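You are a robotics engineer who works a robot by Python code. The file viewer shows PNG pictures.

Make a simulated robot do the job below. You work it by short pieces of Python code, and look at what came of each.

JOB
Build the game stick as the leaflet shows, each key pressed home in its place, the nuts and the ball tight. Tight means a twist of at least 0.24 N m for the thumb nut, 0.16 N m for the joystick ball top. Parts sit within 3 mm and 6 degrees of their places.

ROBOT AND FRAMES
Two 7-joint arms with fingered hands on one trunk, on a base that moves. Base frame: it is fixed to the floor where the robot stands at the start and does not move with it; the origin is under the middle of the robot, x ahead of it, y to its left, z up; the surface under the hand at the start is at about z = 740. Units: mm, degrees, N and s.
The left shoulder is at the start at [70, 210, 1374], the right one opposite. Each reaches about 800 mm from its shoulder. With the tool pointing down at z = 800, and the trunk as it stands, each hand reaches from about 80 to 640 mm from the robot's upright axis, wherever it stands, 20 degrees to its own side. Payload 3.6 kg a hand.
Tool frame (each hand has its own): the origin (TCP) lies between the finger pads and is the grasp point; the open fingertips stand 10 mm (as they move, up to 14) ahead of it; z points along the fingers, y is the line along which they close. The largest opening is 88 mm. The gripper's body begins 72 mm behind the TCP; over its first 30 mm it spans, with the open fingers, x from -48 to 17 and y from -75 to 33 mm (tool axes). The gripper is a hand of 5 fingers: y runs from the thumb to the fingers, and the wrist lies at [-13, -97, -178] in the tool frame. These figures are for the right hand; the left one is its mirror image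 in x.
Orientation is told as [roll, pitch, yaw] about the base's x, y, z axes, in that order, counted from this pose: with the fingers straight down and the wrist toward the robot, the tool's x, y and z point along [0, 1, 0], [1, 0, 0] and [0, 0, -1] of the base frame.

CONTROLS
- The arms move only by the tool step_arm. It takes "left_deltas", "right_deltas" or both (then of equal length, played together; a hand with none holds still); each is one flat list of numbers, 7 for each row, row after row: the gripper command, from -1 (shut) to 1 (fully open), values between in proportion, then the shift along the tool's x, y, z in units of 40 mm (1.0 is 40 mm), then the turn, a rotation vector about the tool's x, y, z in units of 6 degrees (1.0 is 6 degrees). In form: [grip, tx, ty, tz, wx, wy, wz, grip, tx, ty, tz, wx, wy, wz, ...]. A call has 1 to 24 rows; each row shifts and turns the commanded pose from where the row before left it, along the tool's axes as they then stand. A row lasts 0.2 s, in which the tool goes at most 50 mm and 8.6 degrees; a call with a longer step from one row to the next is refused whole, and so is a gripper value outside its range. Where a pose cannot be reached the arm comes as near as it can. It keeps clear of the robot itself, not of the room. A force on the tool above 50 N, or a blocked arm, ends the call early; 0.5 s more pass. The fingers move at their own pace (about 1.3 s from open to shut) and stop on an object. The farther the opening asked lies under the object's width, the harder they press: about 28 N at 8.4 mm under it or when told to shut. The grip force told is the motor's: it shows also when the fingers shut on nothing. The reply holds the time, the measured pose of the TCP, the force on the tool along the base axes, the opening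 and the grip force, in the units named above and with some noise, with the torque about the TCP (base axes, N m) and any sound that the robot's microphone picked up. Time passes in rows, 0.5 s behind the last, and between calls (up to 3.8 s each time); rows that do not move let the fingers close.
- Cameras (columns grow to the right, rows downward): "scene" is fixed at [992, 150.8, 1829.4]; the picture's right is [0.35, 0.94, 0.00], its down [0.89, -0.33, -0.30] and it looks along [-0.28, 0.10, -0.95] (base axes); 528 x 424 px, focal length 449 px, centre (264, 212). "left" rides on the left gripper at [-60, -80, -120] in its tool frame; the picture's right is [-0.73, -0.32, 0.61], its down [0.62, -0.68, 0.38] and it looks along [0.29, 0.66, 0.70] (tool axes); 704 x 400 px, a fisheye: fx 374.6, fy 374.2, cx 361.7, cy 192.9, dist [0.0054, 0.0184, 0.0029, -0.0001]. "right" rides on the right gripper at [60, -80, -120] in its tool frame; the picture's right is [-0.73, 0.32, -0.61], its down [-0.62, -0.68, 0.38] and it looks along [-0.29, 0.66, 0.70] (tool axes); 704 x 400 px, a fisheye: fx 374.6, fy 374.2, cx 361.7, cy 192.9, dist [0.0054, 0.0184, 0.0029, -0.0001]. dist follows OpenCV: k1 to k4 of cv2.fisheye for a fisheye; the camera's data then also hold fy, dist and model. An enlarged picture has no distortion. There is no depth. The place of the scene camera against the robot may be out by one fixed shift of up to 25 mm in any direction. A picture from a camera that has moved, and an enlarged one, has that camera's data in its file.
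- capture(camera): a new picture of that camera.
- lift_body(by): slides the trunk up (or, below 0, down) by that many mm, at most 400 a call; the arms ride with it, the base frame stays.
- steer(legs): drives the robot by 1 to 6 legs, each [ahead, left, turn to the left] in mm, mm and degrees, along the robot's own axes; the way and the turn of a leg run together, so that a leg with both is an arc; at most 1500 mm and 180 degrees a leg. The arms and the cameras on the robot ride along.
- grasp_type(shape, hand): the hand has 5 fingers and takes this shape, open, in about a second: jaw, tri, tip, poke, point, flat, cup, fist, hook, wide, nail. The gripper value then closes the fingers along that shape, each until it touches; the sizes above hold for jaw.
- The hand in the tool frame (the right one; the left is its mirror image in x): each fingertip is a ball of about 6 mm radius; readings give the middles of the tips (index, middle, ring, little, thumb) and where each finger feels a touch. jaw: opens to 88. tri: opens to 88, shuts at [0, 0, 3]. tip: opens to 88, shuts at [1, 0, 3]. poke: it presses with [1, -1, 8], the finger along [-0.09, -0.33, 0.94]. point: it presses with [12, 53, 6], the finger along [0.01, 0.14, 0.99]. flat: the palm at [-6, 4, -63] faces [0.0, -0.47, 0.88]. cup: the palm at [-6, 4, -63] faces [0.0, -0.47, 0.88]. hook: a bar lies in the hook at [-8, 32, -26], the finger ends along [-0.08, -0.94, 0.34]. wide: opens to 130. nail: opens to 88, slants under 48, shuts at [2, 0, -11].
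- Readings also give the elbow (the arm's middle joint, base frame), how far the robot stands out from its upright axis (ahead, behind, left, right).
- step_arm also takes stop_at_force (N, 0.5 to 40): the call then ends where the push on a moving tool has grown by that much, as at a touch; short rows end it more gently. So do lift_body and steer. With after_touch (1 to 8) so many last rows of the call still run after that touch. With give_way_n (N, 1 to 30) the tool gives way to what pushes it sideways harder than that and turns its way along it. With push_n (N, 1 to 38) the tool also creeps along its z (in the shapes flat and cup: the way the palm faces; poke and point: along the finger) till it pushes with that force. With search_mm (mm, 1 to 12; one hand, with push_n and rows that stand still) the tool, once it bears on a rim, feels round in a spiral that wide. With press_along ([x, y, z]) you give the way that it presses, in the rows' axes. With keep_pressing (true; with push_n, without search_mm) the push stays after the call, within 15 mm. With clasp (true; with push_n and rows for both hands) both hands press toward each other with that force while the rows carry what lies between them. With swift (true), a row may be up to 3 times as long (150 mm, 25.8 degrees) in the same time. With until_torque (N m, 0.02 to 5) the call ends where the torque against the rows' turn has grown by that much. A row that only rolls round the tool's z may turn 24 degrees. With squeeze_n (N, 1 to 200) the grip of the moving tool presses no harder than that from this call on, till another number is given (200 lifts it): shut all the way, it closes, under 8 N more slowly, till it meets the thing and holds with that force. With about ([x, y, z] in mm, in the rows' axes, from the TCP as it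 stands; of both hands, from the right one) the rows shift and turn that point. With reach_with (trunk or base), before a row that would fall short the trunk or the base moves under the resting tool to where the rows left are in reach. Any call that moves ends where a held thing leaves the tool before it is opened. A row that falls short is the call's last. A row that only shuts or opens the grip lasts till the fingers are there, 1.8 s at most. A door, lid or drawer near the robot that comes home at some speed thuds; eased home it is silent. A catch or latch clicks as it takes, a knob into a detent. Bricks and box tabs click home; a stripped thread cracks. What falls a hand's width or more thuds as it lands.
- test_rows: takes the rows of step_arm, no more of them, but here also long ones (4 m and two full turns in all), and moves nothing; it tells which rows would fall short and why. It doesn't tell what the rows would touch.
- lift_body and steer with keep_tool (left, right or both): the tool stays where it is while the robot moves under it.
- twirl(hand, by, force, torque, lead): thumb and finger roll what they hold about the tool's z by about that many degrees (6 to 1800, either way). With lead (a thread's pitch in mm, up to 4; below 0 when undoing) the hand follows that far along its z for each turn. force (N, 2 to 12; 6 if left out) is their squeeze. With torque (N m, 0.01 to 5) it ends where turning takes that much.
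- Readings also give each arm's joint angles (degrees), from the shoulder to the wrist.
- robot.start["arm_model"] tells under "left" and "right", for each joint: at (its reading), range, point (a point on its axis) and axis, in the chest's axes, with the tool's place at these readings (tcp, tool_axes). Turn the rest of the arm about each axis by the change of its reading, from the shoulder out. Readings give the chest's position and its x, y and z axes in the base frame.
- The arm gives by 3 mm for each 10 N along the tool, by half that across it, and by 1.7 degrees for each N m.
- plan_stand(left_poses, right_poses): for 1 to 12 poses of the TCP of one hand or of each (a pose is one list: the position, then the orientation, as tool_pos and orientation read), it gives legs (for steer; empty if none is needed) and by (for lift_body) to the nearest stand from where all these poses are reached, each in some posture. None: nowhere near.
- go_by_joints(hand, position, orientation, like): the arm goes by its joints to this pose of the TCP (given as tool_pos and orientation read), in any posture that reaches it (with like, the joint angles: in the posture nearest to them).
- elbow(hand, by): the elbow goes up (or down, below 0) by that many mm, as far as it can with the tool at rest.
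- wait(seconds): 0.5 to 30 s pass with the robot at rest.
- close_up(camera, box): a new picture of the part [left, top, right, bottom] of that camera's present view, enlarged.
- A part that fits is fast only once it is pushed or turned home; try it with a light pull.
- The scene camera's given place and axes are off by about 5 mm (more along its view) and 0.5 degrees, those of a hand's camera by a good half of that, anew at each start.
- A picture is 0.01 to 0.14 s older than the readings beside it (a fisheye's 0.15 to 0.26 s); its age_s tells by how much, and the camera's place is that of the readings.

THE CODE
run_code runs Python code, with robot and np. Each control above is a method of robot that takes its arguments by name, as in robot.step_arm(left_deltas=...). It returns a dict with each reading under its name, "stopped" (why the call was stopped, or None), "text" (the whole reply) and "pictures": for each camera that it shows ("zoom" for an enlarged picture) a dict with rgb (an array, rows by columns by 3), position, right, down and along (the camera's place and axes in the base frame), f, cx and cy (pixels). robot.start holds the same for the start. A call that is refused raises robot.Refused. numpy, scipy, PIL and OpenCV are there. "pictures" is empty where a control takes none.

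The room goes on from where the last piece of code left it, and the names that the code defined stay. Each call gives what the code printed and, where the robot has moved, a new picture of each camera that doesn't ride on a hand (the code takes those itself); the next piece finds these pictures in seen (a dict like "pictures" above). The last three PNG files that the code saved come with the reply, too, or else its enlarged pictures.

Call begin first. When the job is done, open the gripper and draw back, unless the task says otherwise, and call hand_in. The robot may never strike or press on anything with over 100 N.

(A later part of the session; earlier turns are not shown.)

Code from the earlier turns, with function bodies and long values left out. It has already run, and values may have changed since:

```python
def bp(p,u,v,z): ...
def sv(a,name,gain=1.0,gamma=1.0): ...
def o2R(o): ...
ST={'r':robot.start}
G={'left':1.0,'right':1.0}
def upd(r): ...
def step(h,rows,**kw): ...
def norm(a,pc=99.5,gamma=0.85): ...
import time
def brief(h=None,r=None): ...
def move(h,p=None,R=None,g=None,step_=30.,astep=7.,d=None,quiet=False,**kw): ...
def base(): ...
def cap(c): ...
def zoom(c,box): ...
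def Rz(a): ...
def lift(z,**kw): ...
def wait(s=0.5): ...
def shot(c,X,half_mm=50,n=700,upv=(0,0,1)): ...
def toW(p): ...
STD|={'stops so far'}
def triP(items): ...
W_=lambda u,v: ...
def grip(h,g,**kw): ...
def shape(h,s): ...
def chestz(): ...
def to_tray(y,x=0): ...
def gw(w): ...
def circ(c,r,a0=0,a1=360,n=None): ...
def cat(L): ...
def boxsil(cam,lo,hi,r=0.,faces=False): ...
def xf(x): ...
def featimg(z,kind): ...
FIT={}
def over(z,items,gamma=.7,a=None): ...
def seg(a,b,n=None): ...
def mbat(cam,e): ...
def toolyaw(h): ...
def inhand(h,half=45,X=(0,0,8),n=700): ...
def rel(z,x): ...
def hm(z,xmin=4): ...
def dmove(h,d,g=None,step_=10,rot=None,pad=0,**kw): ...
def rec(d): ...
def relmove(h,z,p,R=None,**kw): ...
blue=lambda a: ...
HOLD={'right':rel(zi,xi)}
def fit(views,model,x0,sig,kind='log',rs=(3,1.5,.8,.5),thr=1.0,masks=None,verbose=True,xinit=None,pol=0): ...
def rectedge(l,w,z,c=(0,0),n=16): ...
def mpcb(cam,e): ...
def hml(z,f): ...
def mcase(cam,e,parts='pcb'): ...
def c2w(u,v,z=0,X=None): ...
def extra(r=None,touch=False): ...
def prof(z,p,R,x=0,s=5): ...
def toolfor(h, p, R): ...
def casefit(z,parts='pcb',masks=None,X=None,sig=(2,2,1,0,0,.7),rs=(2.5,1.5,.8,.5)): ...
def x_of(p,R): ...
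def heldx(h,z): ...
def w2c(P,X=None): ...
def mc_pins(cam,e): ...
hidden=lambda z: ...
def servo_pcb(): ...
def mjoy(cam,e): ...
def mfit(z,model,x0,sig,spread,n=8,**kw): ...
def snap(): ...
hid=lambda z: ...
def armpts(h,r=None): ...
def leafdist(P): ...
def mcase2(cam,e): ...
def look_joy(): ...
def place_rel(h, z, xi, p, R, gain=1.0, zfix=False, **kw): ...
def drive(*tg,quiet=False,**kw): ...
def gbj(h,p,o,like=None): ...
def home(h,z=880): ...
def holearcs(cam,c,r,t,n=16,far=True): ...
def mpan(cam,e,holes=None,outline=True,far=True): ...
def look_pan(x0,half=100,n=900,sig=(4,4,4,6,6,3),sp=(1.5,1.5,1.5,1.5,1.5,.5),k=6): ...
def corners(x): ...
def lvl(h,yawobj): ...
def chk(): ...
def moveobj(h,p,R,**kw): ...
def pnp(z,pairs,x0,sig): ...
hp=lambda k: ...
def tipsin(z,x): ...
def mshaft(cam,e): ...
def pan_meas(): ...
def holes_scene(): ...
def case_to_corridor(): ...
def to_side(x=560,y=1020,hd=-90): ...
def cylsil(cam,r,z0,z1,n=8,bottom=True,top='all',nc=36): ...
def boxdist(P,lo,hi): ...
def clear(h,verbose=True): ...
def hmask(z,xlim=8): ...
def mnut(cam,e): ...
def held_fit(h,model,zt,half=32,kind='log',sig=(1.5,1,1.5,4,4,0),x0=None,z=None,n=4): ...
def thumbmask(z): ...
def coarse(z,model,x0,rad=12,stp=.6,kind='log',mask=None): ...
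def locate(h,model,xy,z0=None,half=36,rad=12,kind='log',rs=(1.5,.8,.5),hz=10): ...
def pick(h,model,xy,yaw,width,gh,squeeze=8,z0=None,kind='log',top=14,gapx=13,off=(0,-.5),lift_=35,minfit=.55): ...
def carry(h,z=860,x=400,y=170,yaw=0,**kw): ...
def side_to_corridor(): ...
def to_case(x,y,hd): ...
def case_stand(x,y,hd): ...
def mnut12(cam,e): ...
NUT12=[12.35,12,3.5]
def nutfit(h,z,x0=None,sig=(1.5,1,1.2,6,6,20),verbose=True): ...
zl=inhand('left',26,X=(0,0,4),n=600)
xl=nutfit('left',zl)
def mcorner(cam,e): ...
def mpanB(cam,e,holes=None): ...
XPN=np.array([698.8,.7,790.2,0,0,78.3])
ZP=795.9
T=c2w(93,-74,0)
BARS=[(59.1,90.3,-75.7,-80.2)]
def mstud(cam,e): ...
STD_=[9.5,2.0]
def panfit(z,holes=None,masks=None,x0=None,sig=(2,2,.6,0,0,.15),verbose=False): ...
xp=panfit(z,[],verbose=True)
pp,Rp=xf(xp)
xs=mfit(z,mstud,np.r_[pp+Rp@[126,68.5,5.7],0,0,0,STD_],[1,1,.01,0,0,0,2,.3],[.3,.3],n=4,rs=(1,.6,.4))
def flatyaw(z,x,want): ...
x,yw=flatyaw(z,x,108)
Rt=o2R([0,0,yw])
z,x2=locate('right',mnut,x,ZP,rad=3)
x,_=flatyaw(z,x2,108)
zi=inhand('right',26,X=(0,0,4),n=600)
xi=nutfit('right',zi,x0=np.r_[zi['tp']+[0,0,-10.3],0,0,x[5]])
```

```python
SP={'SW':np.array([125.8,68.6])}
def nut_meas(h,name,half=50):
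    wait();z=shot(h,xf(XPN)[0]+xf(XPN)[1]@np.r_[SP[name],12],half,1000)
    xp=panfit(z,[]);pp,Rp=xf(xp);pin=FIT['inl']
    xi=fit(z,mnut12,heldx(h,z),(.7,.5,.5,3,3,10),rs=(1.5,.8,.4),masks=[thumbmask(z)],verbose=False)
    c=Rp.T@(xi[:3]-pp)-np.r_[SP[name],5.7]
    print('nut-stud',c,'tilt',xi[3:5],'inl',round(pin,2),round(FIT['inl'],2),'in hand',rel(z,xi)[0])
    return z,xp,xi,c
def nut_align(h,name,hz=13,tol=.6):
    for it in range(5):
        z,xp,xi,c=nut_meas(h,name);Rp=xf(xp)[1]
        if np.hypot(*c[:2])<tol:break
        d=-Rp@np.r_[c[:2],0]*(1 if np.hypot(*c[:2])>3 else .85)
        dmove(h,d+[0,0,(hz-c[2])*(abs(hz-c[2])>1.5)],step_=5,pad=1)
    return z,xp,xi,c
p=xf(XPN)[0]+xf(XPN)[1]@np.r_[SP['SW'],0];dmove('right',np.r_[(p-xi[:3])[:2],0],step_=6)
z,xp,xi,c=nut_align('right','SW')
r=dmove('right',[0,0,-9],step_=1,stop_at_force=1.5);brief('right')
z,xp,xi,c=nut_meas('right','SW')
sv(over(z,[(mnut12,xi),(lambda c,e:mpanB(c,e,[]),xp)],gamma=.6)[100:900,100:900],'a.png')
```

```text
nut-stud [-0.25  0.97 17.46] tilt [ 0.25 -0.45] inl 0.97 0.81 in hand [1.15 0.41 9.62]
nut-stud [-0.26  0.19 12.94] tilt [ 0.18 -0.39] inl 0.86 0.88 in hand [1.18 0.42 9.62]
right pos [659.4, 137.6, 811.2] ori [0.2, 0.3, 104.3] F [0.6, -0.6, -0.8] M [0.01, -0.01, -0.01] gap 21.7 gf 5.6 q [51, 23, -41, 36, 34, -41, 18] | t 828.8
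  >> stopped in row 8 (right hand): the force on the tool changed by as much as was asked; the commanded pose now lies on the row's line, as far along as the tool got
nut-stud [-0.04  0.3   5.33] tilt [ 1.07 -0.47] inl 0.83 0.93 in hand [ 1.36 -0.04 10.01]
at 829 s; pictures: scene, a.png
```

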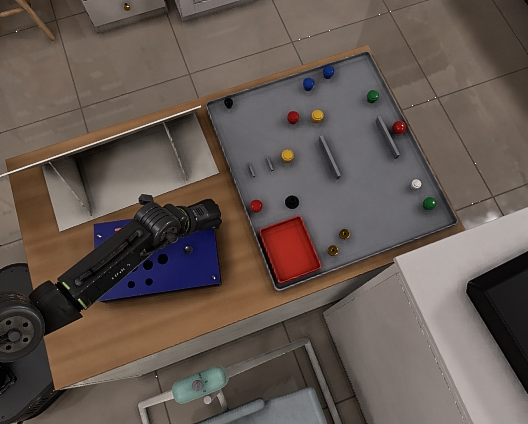

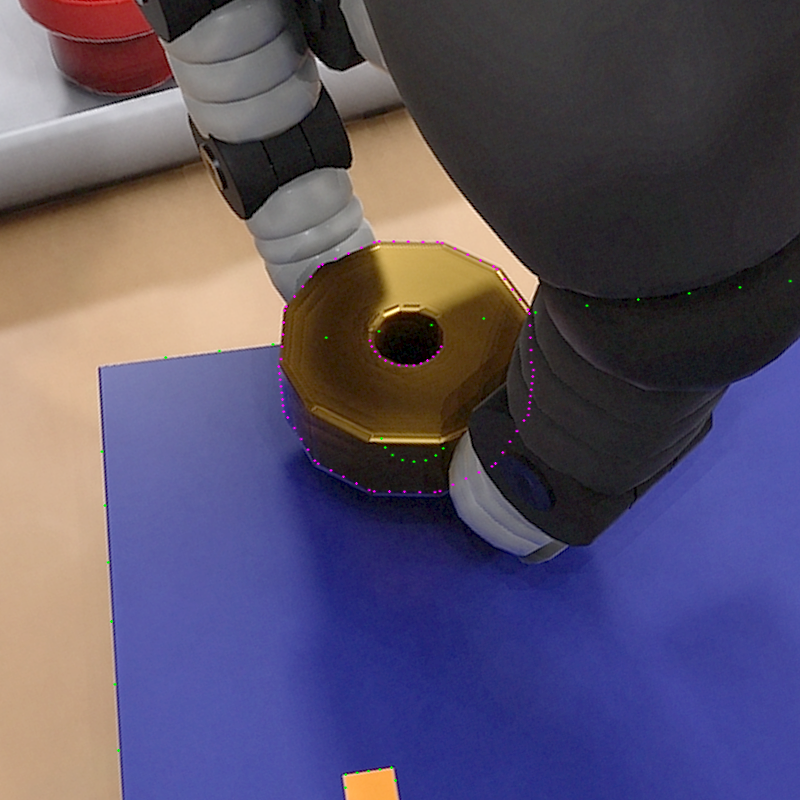

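```python
step('right',[[G['right'],0,0,0,0,0,0]]*3,push_n=2);brief('right')
t0=time.time()
r=upd(robot.twirl(hand='right',by=360,lead=1.0,torque=0.15));brief('right');print(time.time()-t0);print(r.keys()-STD)
G['right']=gw(r['right_finger_gap'])
def nut_on(h,name,z0,half=45):
    wait();z=shot(h,xf(XPN)[0]+xf(XPN)[1]@np.r_[SP[name],12],half,900)
    xp=panfit(z,[]);pp,Rp=xf(xp);best=None
    for dz in(0,-1.5,-3,1.5):
      for yw in(0,10,20):
        x0=np.r_[pp+Rp@np.r_[SP[name],5.7+z0],0,0,yw];xs=x0.copy();xs[2]+=dz
        x=fit(z,mnut12,x0,(.3,.3,4,2,2,20),rs=(1.5,.8,.4),masks=[thumbmask(z)],xinit=xs,verbose=False)
        if best is None or FIT['n']>best[0]:best=(FIT['n'],x,FIT['inl'])
    x=best[1];c=Rp.T@(x[:3]-pp)-np.r_[SP[name],5.7];print('nut on stud',c,'tilt',x[3:5],'yaw',round(x[5]%30,1),'inl',round(best[2],2),'panel',xp[[0,1,5]],'tcp-nut',z['tR'].T@(x[:3]-z['tp']))
    return z,xp,x,c
z,xp,x,c=nut_on('right','SW',4.3);sv(over(z,[(mnut12,x)],gamma=.6)[100:800,100:800],'a.png')
```

```text
right pos [659.0, 138.5, 810.2] ori [0.2, 0.2, 104.3] F [0.8, -0.7, 3.1] M [0.02, -0.01, 0.02] gap 21.7 gf 6.1 q [51, 23, -41, 34, 35, -41, 18] | t 830.3
right pos [658.8, 138.5, 807.9] ori [0.2, 0.3, 104.3] F [-0.1, -0.1, 0.4] M [0.01, 0.0, -0.01] gap 26.4 gf 0.1 q [51, 22, -41, 34, 35, -40, 18] | t 848.8
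  >> fingers rolled: 359.0
  >> strokes: 9
50.480780363082886
{'fingers rolled', 'strokes', 'left_touch'}
nut on stud [-0.06  0.21  3.95] tilt [ 0.5  -0.57] yaw 6.8 inl 0.9 panel [699.88   1.54  78.29] tcp-nut [ 0.38 -0.31  7.72]
at 849 s; pictures: scene, a.png
```

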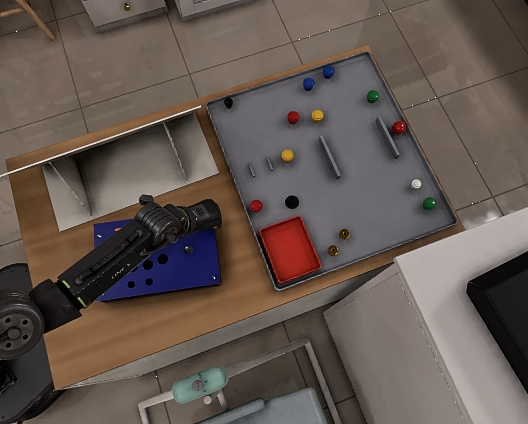

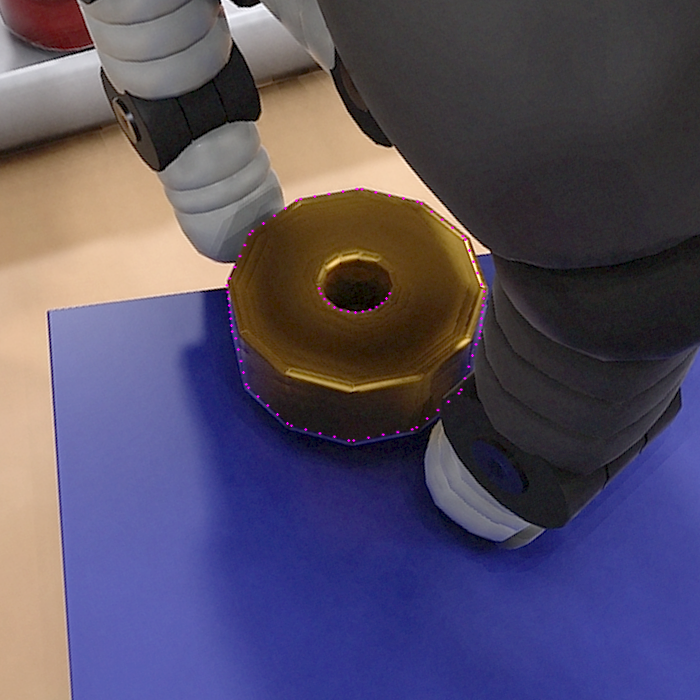

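```python
dmove('right',[0,0,2.5],pad=1)
r=upd(robot.twirl(hand='right',by=1150,lead=1.0,torque=0.15));brief('right');G['right']=gw(r['right_finger_gap'])
z,xp,x,c=nut_on('right','SW',1);sv(over(z,[(mnut12,x)],gamma=.6)[100:800,100:800],'a.png')
```

```text
right pos [657.7, 136.5, 805.8] ori [0.2, 0.3, 104.2] F [1.1, 1.5, 4.4] M [-0.07, 0.03, -0.03] gap 17.9 gf 9.2 q [51, 22, -40, 33, 35, -40, 17] | t 900.4
  >> fingers rolled: 908.0
  >> strokes: 21
nut on stud [-0.04  0.19  1.56] tilt [ 0.42 -0.47] yaw 21.2 inl 0.85 panel [698.78   0.13  78.3 ] tcp-nut [0.69 0.04 8.73]
at 901 s; pictures: scene, a.png
```

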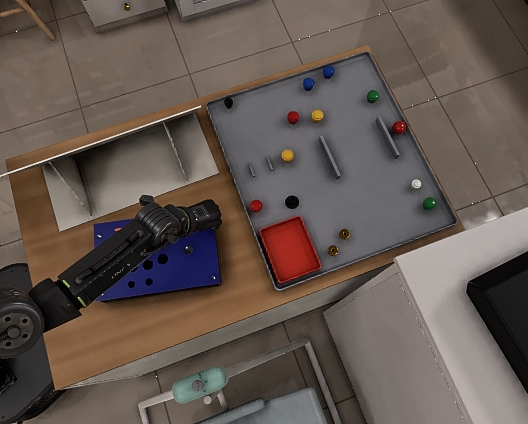

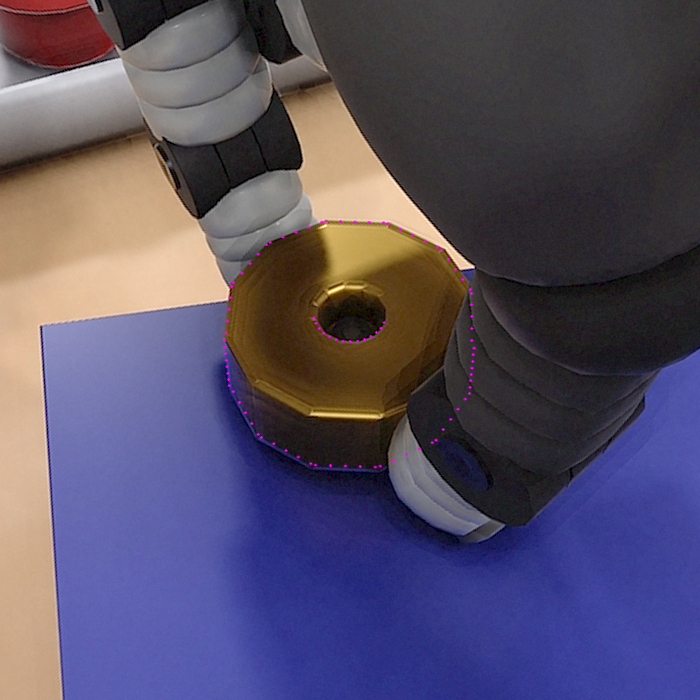

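```python
print(r['stopped']);print(r['text'][-900:]);print(r['right_touch'],r['right_fingertips'])
```

```text
the wrist has no room to roll
7.9, 1175.7]
right_tool_pos: [657.7, 136.5, 805.8]
right_orientation: [0.2, 0.3, 104.2]
right_contact_force: [1.1, 1.5, 4.4]
right_mean force: [0.94, -0.62, 3.94]
right_moment: [-0.07, 0.03, -0.03]
right_finger_gap: 17.9
right_gripper_force: 9.2
right_shape: tip
right_fingertips: [[-0.5, 14.8, 4.1], [-7.4, -2.1, -49.9], [-21.2, -4.8, -53.9], [-30.5, -5.4, -59.5], [0.7, -17.2, 2.4]]
right_touch: [[-0.7, 11.9, 4.4], -, -, -, [1.1, -14.8, 4.7]]
right_joint angles: [51.8, 22.3, -40.8, 33.1, 35.1, -40.3, 17.4]
right_elbow: [798.3, -216.7, 1077.0]
trunk travel left (down, up): [-773.0, 167.0]
robot x, y, heading: [652.4, -625.7, 115.0]
stands out: [727.0, 267.0, 511.0, 390.0]
chest position: [649.6, -625.0, 1237.9]
chest axes: [[-0.4241, 0.9056, -0.0023], [-0.9056, -0.4241, -0.0003], [-0.0012, 0.002, 1.0]]
stops so far: 4
fingers rolled: 908.0
strokes: 21
stopped: the wrist has no room to roll
[[-0.7, 11.9, 4.4], None, None, None, [1.1, -14.8, 4.7]] [[-0.5, 14.8, 4.1], [-7.4, -2.1, -49.9], [-21.2, -4.8, -53.9], [-30.5, -5.4, -59.5], [0.7, -17.2, 2.4]]
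at 901 s; pictures: none, as the robot has not moved
```

```python
STD-={'stopped'}
grip('right',gw(32));dmove('right',[0,0,3],pad=1)
lift(1130,keep_tool='right');brief();clear('right');clear('left');print(chestz())
z,xp,x,c=nut_on('right','SW',1)
```

```text
left pos [330.6, -341.6, 755.0] ori [0.0, -0.1, 115.2] F [-0.2, 0.4, 0.5] M [0.02, -0.01, 0.03] gap 22.8 gf 8.0 q [76, 52, -122, 130, 13, -70, 104] | t 905.5
right pos [658.8, 136.3, 809.5] ori [0.2, 0.3, 104.3] F [-0.9, 0.6, 0.1] M [-0.02, -0.02, -0.03] gap 32.1 gf 0.1 q [52, 32, -39, 58, 34, -59, 24] | t 905.5
right elbow [ 848. -205.  986.] wrist [697.  45. 988.] leaflet [350. 204. 202.] counter [629. 436. 386.]
left elbow [ 140. -570. 1069.] wrist [ 361. -436.  932.] leaflet [449. 231. 125.] counter [1180. 1022.  963.]
1132.1
nut on stud [-0.07  0.19  1.47] tilt [ 0.46 -0.68] yaw 20.3 inl 0.87 panel [699.58   0.86  78.29] tcp-nut [ 0.78  0.44 11.65]
at 906 s; pictures: scene, 932_zoom.png
```

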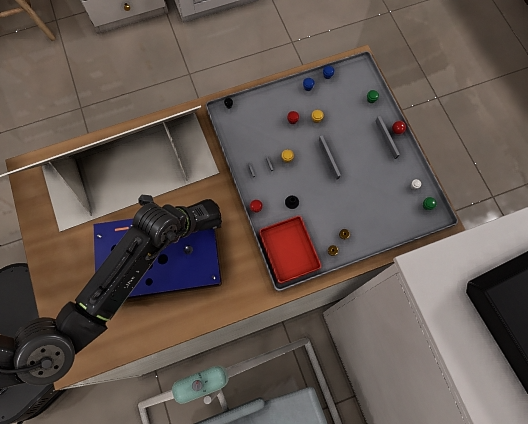

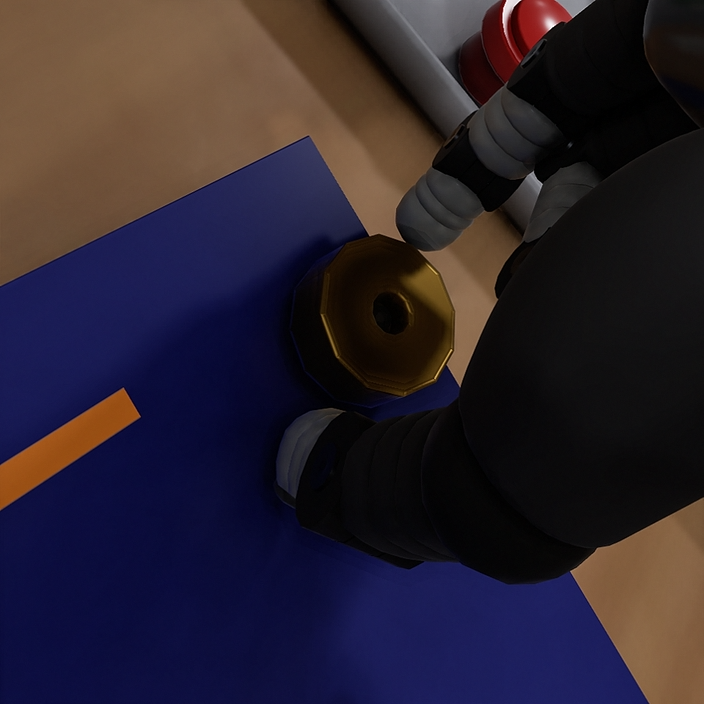

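```python
dmove('left',[0,0,70],step_=20)
relmove('right',z,x[:3]+o2R([0,0,104.3])@[0,.6,0]+[0,0,10.3],step_=2,pad=1)
r=upd(robot.twirl(hand='right',by=400,lead=1.0,torque=0.3));brief('right');G['right']=gw(r['right_finger_gap'])
z,xp,x,c=nut_on('right','SW',1);sv(over(z,[(mnut12,x)],gamma=.6)[100:800,100:800],'a.png')
```

```text
right pos [658.1, 138.1, 807.8] ori [0.2, 0.3, 104.3] F [-0.9, 0.0, -0.1] M [0.0, 0.02, 0.01] gap 33.7 gf 0.0 q [52, 31, -39, 57, 34, -59, 24] | t 917.0
  >> heard: thud, thud
  >> fingers rolled: 65.0
  >> strokes: 2
  >> stopped: the grip shut on nothing
nut on stud [-0.08  0.18  1.6 ] tilt [ 0.55 -0.46] yaw 12.9 inl 0.83 panel [699.78   0.31  78.29] tcp-nut [ 0.14 -0.45 10.1 ]
at 917 s; pictures: scene, a.png
```

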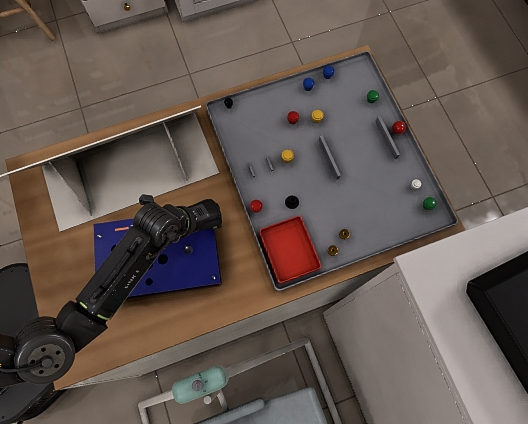

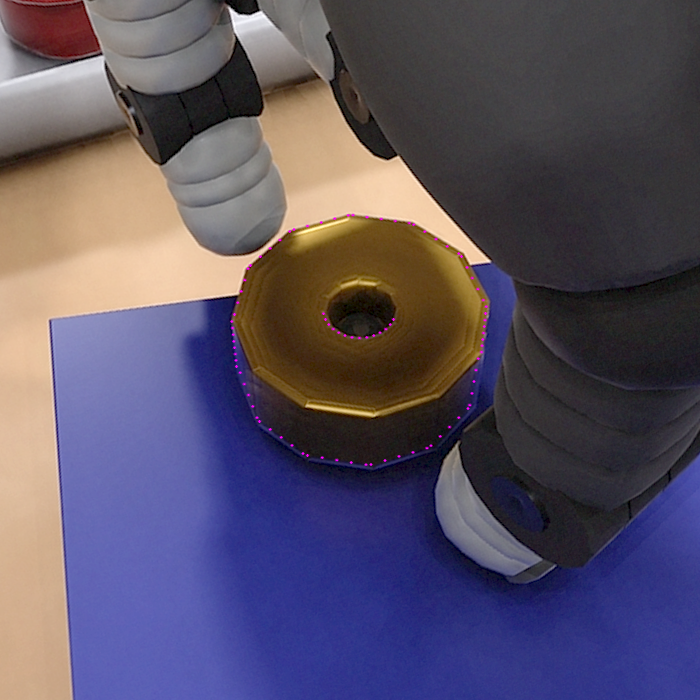

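```python
print(r['text'])
P=cap('left');sv(norm(P['rgb']),'a.png')
```

```text
t: 917.0
left_tool_pos: [330.9, -340.7, 823.0]
left_orientation: [0.0, -0.1, 115.2]
left_contact_force: [-0.2, 0.3, 0.6]
left_moment: [0.0, 0.02, 0.0]
left_finger_gap: 0.2
left_gripper_force: 5.5
left_shape: tip
left_fingertips: [[-1.2, 5.8, 5.1], [6.6, -3.2, -39.8], [20.9, -6.1, -46.2], [31.1, -6.5, -51.6], [0.3, -4.5, 3.1]]
left_joint angles: [87.3, 56.4, -119.3, 139.5, 25.1, -74.0, 99.9]
left_elbow: [131.3, -582.3, 1106.1]
right_tool_pos: [658.1, 138.1, 807.8]
right_orientation: [0.2, 0.3, 104.3]
right_contact_force: [-0.9, 0.0, -0.1]
right_moment: [0.0, 0.02, 0.01]
right_finger_gap: 33.7
right_gripper_force: 0.0
right_shape: tip
right_fingertips: [[-0.3, 23.5, 3.5], [-6.6, -3.4, -39.8], [-20.4, -5.7, -46.9], [-31.5, -6.7, -52.1], [0.6, -23.8, 1.9]]
right_joint angles: [52.8, 31.7, -39.5, 57.6, 34.8, -59.7, 24.4]
right_elbow: [847.5, -206.9, 985.6]
trunk travel left (down, up): [-667.0, 273.0]
robot x, y, heading: [652.4, -625.7, 115.0]
stands out: [734.0, 267.0, 523.0, 431.0]
chest position: [649.7, -625.4, 1130.2]
chest axes: [[-0.4241, 0.9056, -0.0029], [-0.9056, -0.4241, 0.0], [-0.0012, 0.0027, 1.0]]
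heard: thud, thud
stops so far: 4
fingers rolled: 65.0
strokes: 2
stopped: the grip shut on nothing
at 917 s; pictures: a.png
```

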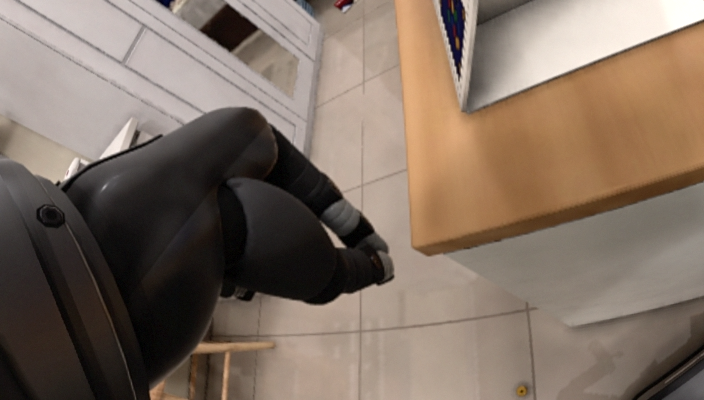

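```python
zf=zoom('left',[491,350,551,400]);sv(norm(zf['rgb']),'a.png')
NF=bp(P,521,391,12);print(NF,'in robot frame',Rz(-115)@(NF-np.r_[base()[:2],0]))
grip('left',gw(38))
```

```text
[ 180.83 -444.64   12.  ] in robot frame [363.3  350.91  12.  ]
at 919 s; pictures: scene, a.png
```

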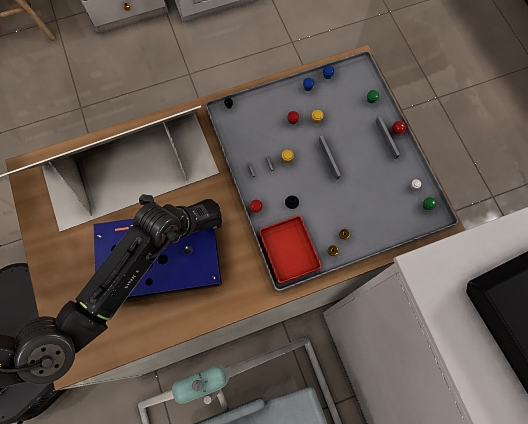

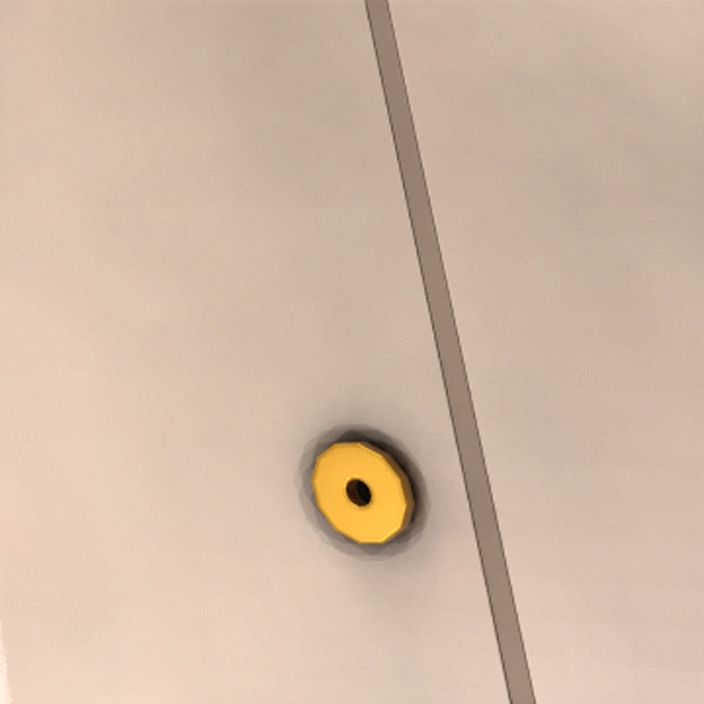

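```python
r=upd(robot.twirl(hand='right',by=200,lead=1.0,torque=0.3));brief('right');G['right']=gw(r['right_finger_gap'])
z,xp,x,c=nut_on('right','SW',1)
```

```text
right pos [659.9, 135.5, 805.4] ori [-0.1, 0.5, 82.8] F [1.3, 1.3, 3.7] M [-0.1, 0.04, 0.04] gap 28.2 gf 0.1 q [50, 25, -32, 57, 14, -70, 45] | t 953.8
  >> fingers rolled: 200.0
  >> strokes: 5
nut on stud [0.01 0.14 1.34] tilt [-0.1  -0.59] yaw 7.3 inl 0.85 panel [699.2    1.07  78.27] tcp-nut [2.85 2.3  8.67]
at 954 s; pictures: scene, 948_zoom.png
```

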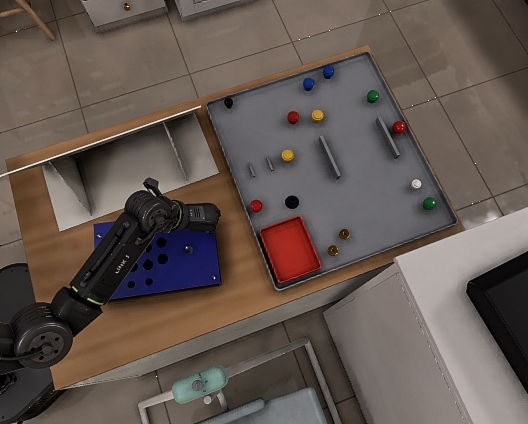

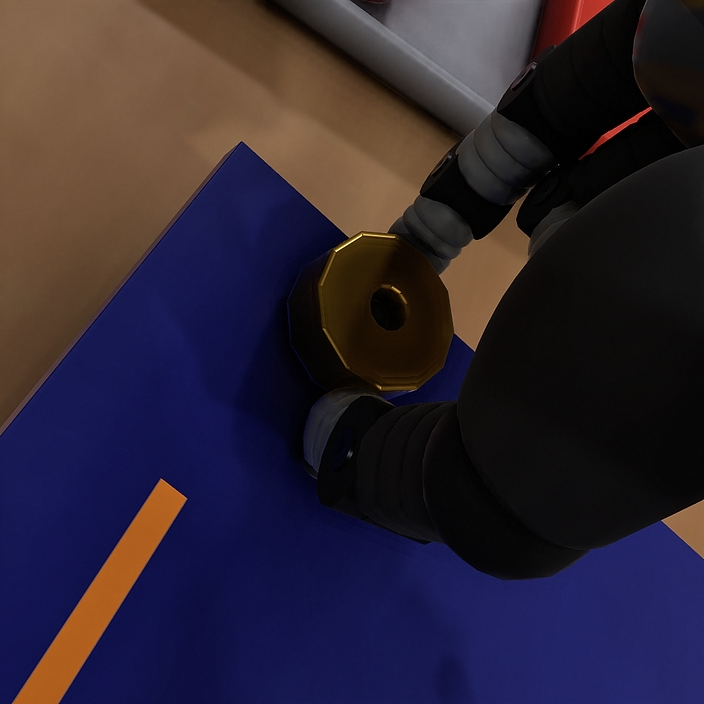

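```python
grip('right',gw(38));dmove('right',[0,0,20],step_=5);shape('right','tri');grip('right',gw(40))
N=x[:3].copy()
move('right',[N[0],N[1],826],[0,0,122],quiet=True)
z,xp,x,c=nut_on('right','SW',1.4)
relmove('right',z,x[:3]+z['tR']@[0,.8,0]+[0,0,10.8],step_=3,stop_at_force=2.5);brief('right')
grip('right',-1,squeeze_n=22);brief('right');extra(touch=True)
def turnrows(h,deg,per=2.):
    n=int(np.ceil(abs(deg)/per));return [[G[h],0,0,0,0,0,deg/n/6]]*n
for k in range(6):
    r=step('right',turnrows('right',5)+[[-1,0,0,0,0,0,0]]*1,until_torque=.3);print(r['right_orientation'][2],r['right_moment'],r['right_contact_force'],r['right_finger_gap'],r['right_gripper_force'],r['stopped'],r.get('heard'))
    if r['stopped'] or r['right_moment'][2]>.3:break
z,xp,x,c=nut_on('right','SW',1.4)
```

```text
nut on stud [-0.04  0.21  0.89] tilt [ 0.22 -1.02] yaw 15.1 inl 0.88 panel [699.14   0.41  78.29] tcp-nut [ 0.34  0.01 32.29]
right pos [659.5, 138.3, 805.9] ori [0.1, 0.1, 122.0] F [0.0, -0.5, 0.1] M [0.01, 0.0, 0.02] gap 39.4 gf 0.0 q [51, 29, -29, 52, 44, -58, -5] | t 964.0
right pos [659.6, 138.2, 806.4] ori [0.1, 0.1, 122.0] F [-0.7, 0.6, 1.3] M [-0.03, -0.02, -0.02] gap 20.0 gf 0.0 q [51, 29, -29, 52, 44, -58, -5] | t 964.9
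  >> right_touch: [[5.3, 11.4, 3.8], [-4.6, 9.8, 2.6], -, -, [1.6, -18.5, 6.7]]
117.2 [-0.01, 0.03, 0.08] [-0.5, -3.9, -0.2] 14.0 21.5 None None
112.5 [-0.03, 0.03, 0.09] [-0.4, -1.7, 0.1] 13.2 22.5 None None
107.7 [0.0, 0.03, 0.17] [-1.9, -2.7, -1.1] 13.2 22.2 None None
102.2 [0.0, 0.05, 0.05] [5.4, -2.4, 0.6] 10.0 21.9 None None
97.2 [0.04, 0.07, 0.07] [1.5, -2.6, 0.4] 9.0 21.8 None None
91.9 [0.01, 0.01, -0.08] [6.8, -4.7, 0.0] 5.8 22.0 None None
nut on stud [-0.01  0.11  0.76] tilt [-0.34  0.16] yaw 24.6 inl 0.78 panel [698.9    0.28  78.3 ] tcp-nut [ 3.39 -0.17  9.06]
at 972 s; pictures: scene, 957_zoom.png, 968_zoom.png
```

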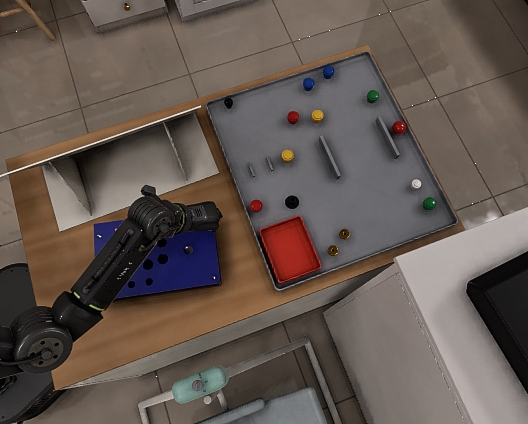

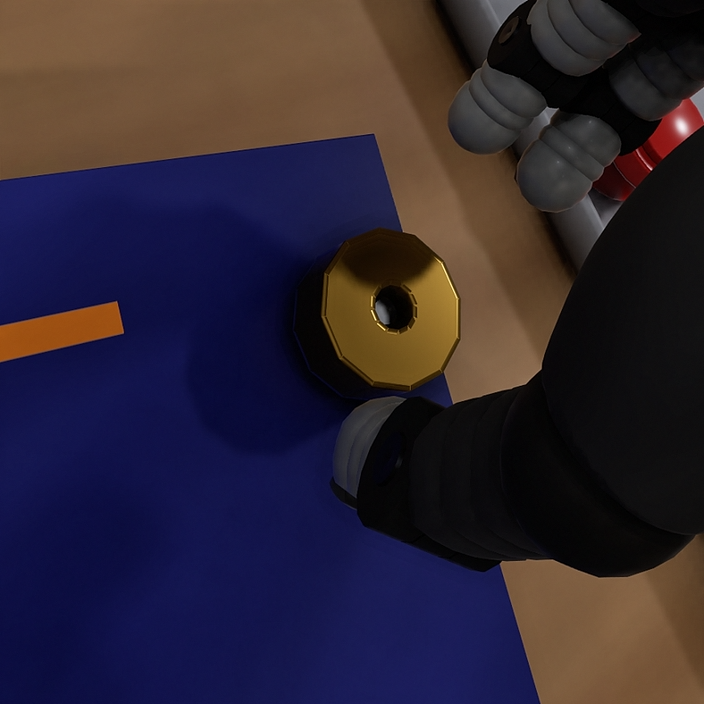

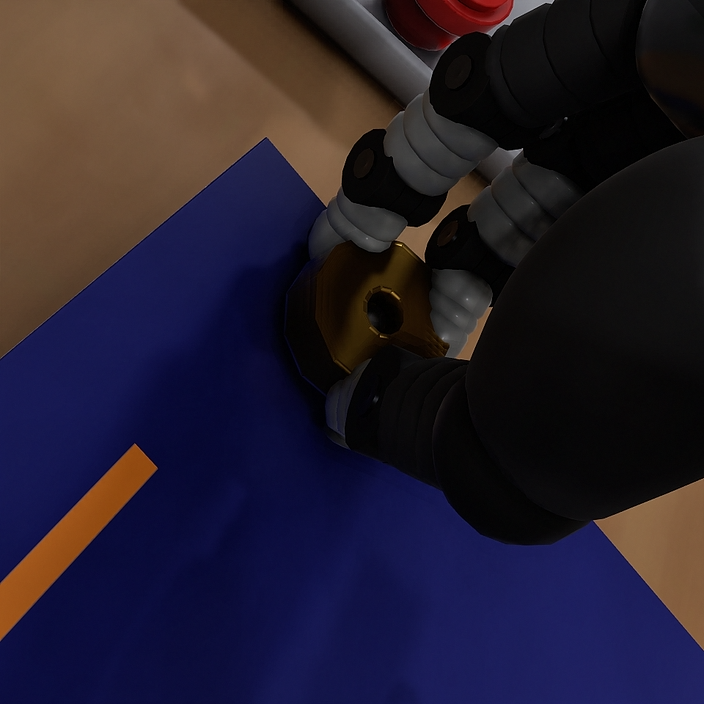

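```python
grip('right',gw(40));dmove('right',[0,0,20],step_=5);shape('right','tip');grip('right',gw(36))
move('right',[N[0],N[1],826],[0,0,110],quiet=True)
z,xp,x,c=nut_on('right','SW',.8)
relmove('right',z,x[:3]+z['tR']@[0,.6,0]+[0,0,12.5],step_=3,stop_at_force=2.5);brief('right')
z,xp,x,c=nut_on('right','SW',.8)
r=upd(robot.twirl(hand='right',by=420,lead=1.0,torque=0.3));brief('right');G['right']=gw(r['right_finger_gap'])
z,xp,x,c=nut_on('right','SW',.2);sv(over(z,[(mnut12,x)],gamma=.6)[100:800,100:800],'a.png')
```

```text
nut on stud [-0.03  0.02 -3.01] tilt [-0.41 -0.11] yaw 16.9 inl 0.36 panel [697.7    2.    78.31] tcp-nut [ 1.86  0.28 32.6 ]
right pos [655.4, 139.1, 818.8] ori [-0.1, -0.3, 110.1] F [0.0, 1.2, 1.3] M [0.01, 0.03, 0.0] gap 36.1 gf 0.0 q [50, 28, -29, 58, 32, -62, 12] | t 982.6
  >> stopped in row 5 (right hand): the force on the tool changed by as much as was asked; the commanded pose now lies on the row's line, as far along as the tool got
nut on stud [0.01 0.08 1.54] tilt [-0.32 -0.61] yaw 18.7 inl 0.35 panel [698.89   1.14  78.3 ] tcp-nut [-1.3  -2.1  21.87]
right pos [655.7, 138.7, 818.8] ori [-0.1, -0.2, 110.1] F [0.0, -0.6, 0.3] M [0.01, -0.01, 0.04] gap 0.1 gf 8.4 q [50, 28, -29, 58, 32, -62, 12] | t 990.4
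  >> fingers rolled: 0.0
  >> strokes: 0
  >> stopped: the jaws are shut, and hold nothing
nut on stud [-0.02  0.53 -3.67] tilt [-1.11 -2.51] yaw 24.0 inl 0.47 panel [696.57   2.36  78.31] tcp-nut [ 1.02  0.37 26.92]
at 991 s; pictures: scene, a.png
```

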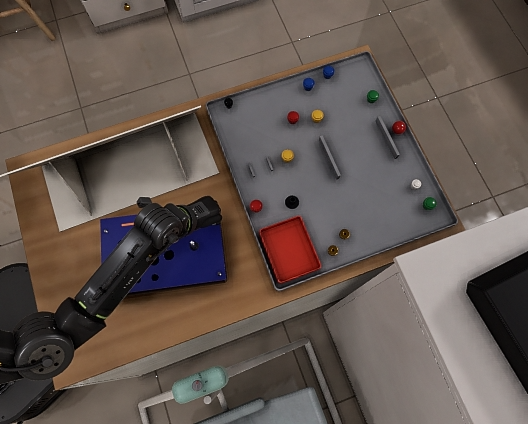

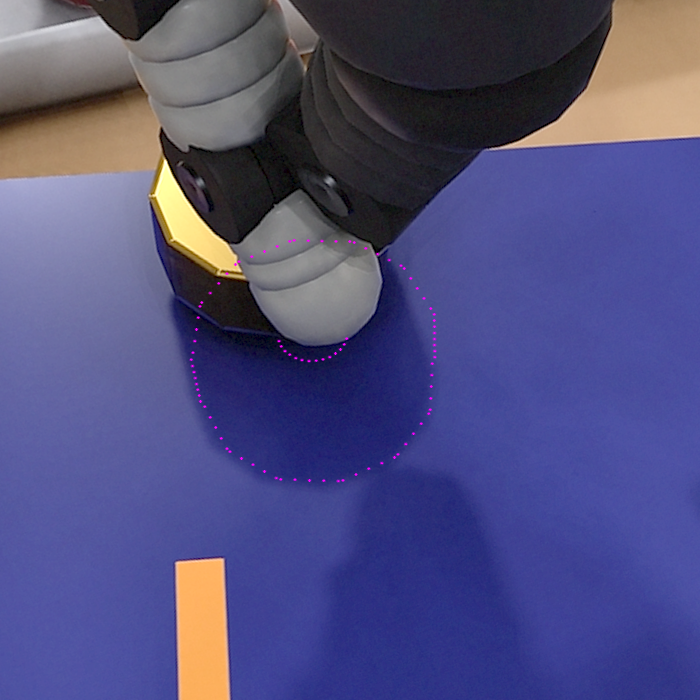

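```python
dmove('right',[0,0,25],step_=5);grip('right',gw(36));move('right',[680,100,860],[0,0,110],quiet=True);wait()
z=shot('right',[690,90,796],110,1100)
def panfind(z,x0=None,rad=25,yaws=(-3,-1.5,0,1.5,3),holes=None):
    x0=XPN if x0 is None else x0;best=None;m=lambda c,e:mpanB(c,e,holes)
    for dy in yaws:
        xs=coarse(z,m,x0+[0,0,0,0,0,dy],rad,1.0)
        x=fit(z,m,xs,[3,3,.6,0,0,2],rs=(3,1.5,.8,.5),verbose=False,masks=[thumbmask(z)] if z['cam']!='scene' else None)
        if best is None or FIT['n']>best[0]:best=(FIT['n'],x,FIT['inl'])
    print('panel',best[1],best[0],round(best[2],2));return best[1]
xp=panfind(z);sv(over(z,[(mpanB,xp)]),'a.png')
```

```text
panel [694.02  17.02 789.71   0.     0.    77.48] 178 0.91
at 995 s; pictures: scene, a.png
```

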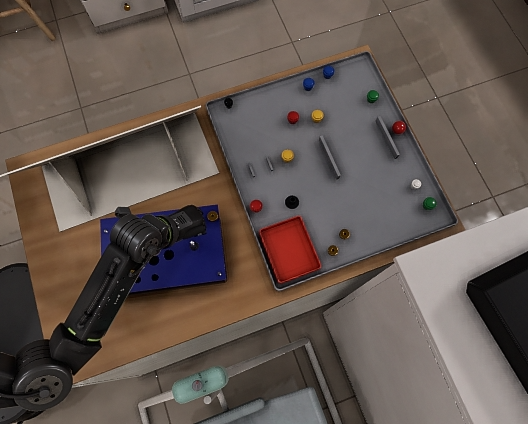

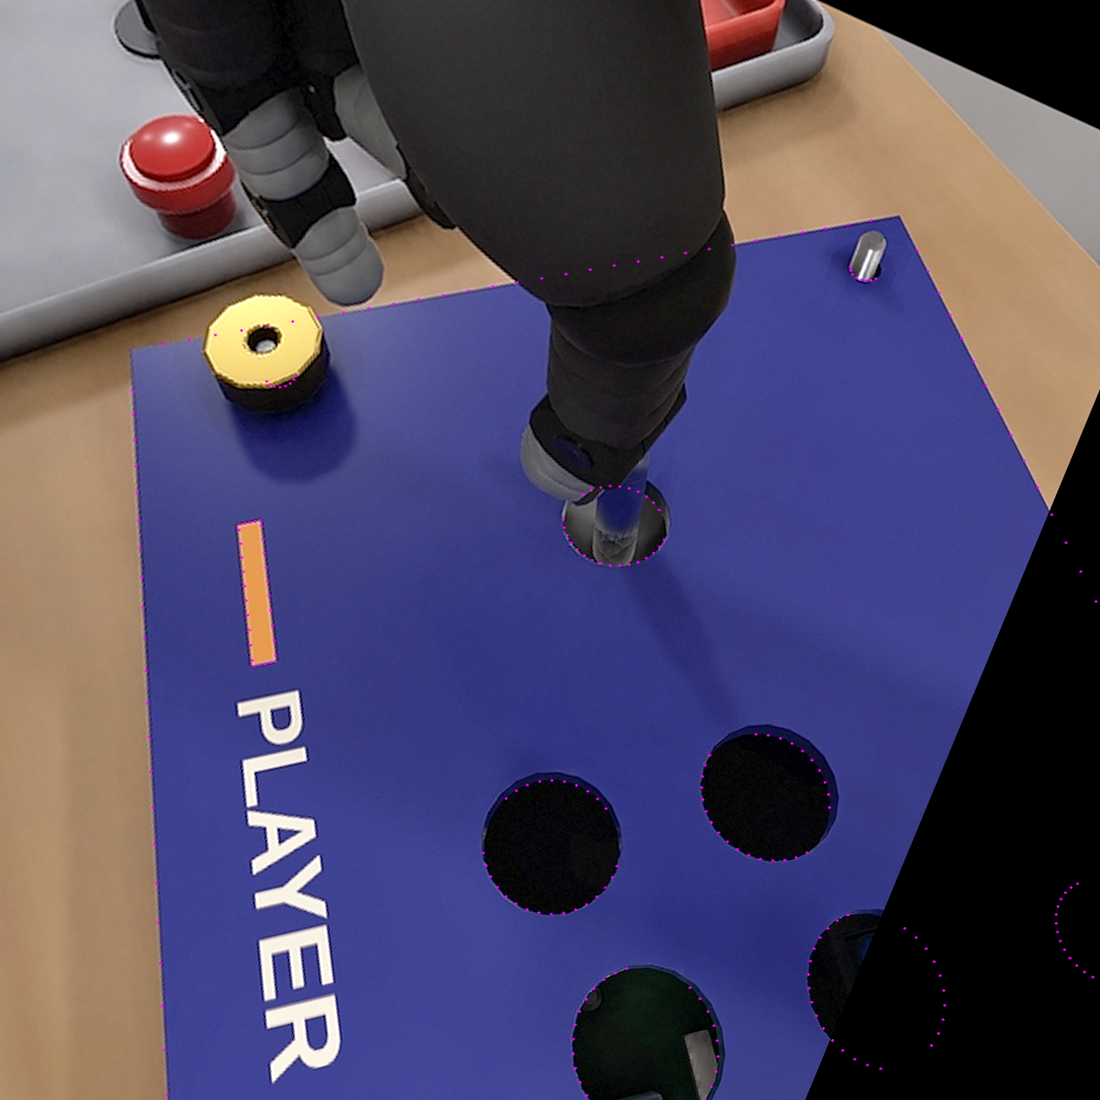

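```python
XPN=xp.copy()
def p2w(u,v,z=5.7,X=None):
    p,R=xf(XPN if X is None else X);return p+R@np.array([u,-v,z],float)
H=p2w(-20,16)
move('right',[H[0],H[1],850],[0,0,100],quiet=True);shape('right','poke');print(ST['r']['right_fingertips'],ST['r']['right_finger_gap'])
G['right']=1.0
move('right',[H[0],H[1],815],step_=10,quiet=True);wait()
z=shot('right',H,70,800);xp=panfit(z,verbose=True);sv(over(z,[(mpanB,xp)]),'a.png')
```

```text
[[1.8, 2.3, 3.3], [-8.7, -3.3, -38.5], [-20.8, -6.3, -41.2], [-33.5, -7.0, -47.0], [9.1, 0.5, -32.8]] 0.2
fit [694.65  17.81 790.24   0.     0.    77.59] inl 208/253 sd [0.08 0.1  0.16 0.06]
at 1000 s; pictures: scene, a.png
```

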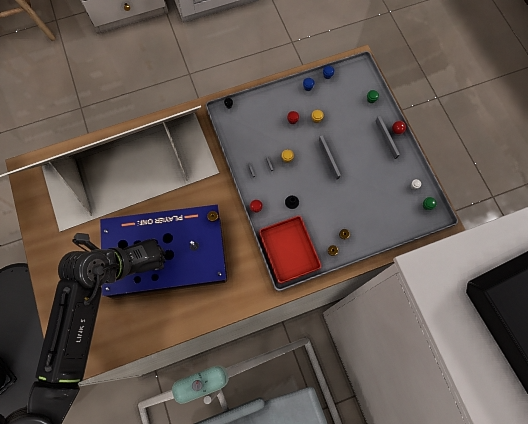

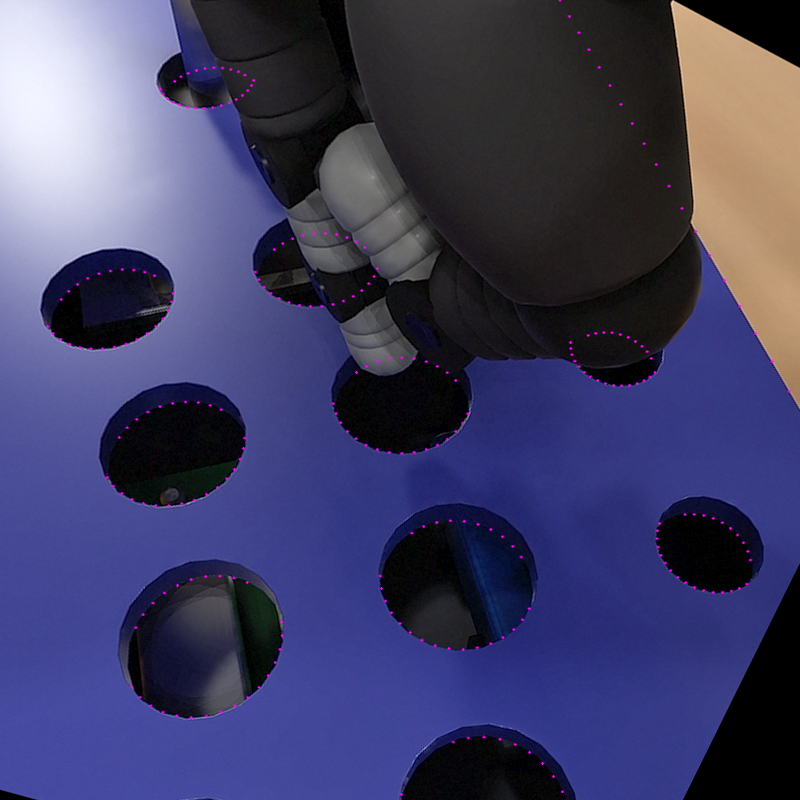

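```python
H=p2w(-20,16,2.5,xp)
relmove('right',z,H-z['tR']@[1.8,2.3,3.3],step_=3,stop_at_force=2.5);brief('right')
r=dmove('right',[12,-57,0],step_=3,stop_at_force=15);brief('right')
dmove('right',[-1,4,0],pad=1);dmove('right',[0,0,50],step_=8,stop_at_force=5);wait()
z=shot('right',[705,-20,796],110,1000)
XPN=panfind(z,XPN+[12,-51,0,0,0,0],15,yaws=(-6,-4,-2,0,2,4,6));sv(over(z,[(mpanB,XPN)]),'a.png')
```

```text
right pos [707.9, -7.5, 797.1] ori [-0.2, -0.1, 100.0] F [-0.3, -0.1, 0.1] M [0.01, -0.03, -0.01] gap 0.2 gf 0.0 q [32, 56, -45, 105, 30, -68, 57] | t 1002.4
right pos [715.1, -30.1, 796.2] ori [0.0, -0.6, 99.7] F [-2.1, 7.8, -2.3] M [0.05, 0.0, -0.03] gap 0.2 gf 0.1 q [28, 59, -44, 111, 28, -69, 61] | t 1005.3
  >> stopped in row 12 (right hand): the force on the tool changed by as much as was asked; the commanded pose now lies on the row's line, as far along as the tool got
panel [695.29 -33.68 790.05   0.     0.    76.82] 73 0.22
at 1009 s; pictures: scene, a.png
```

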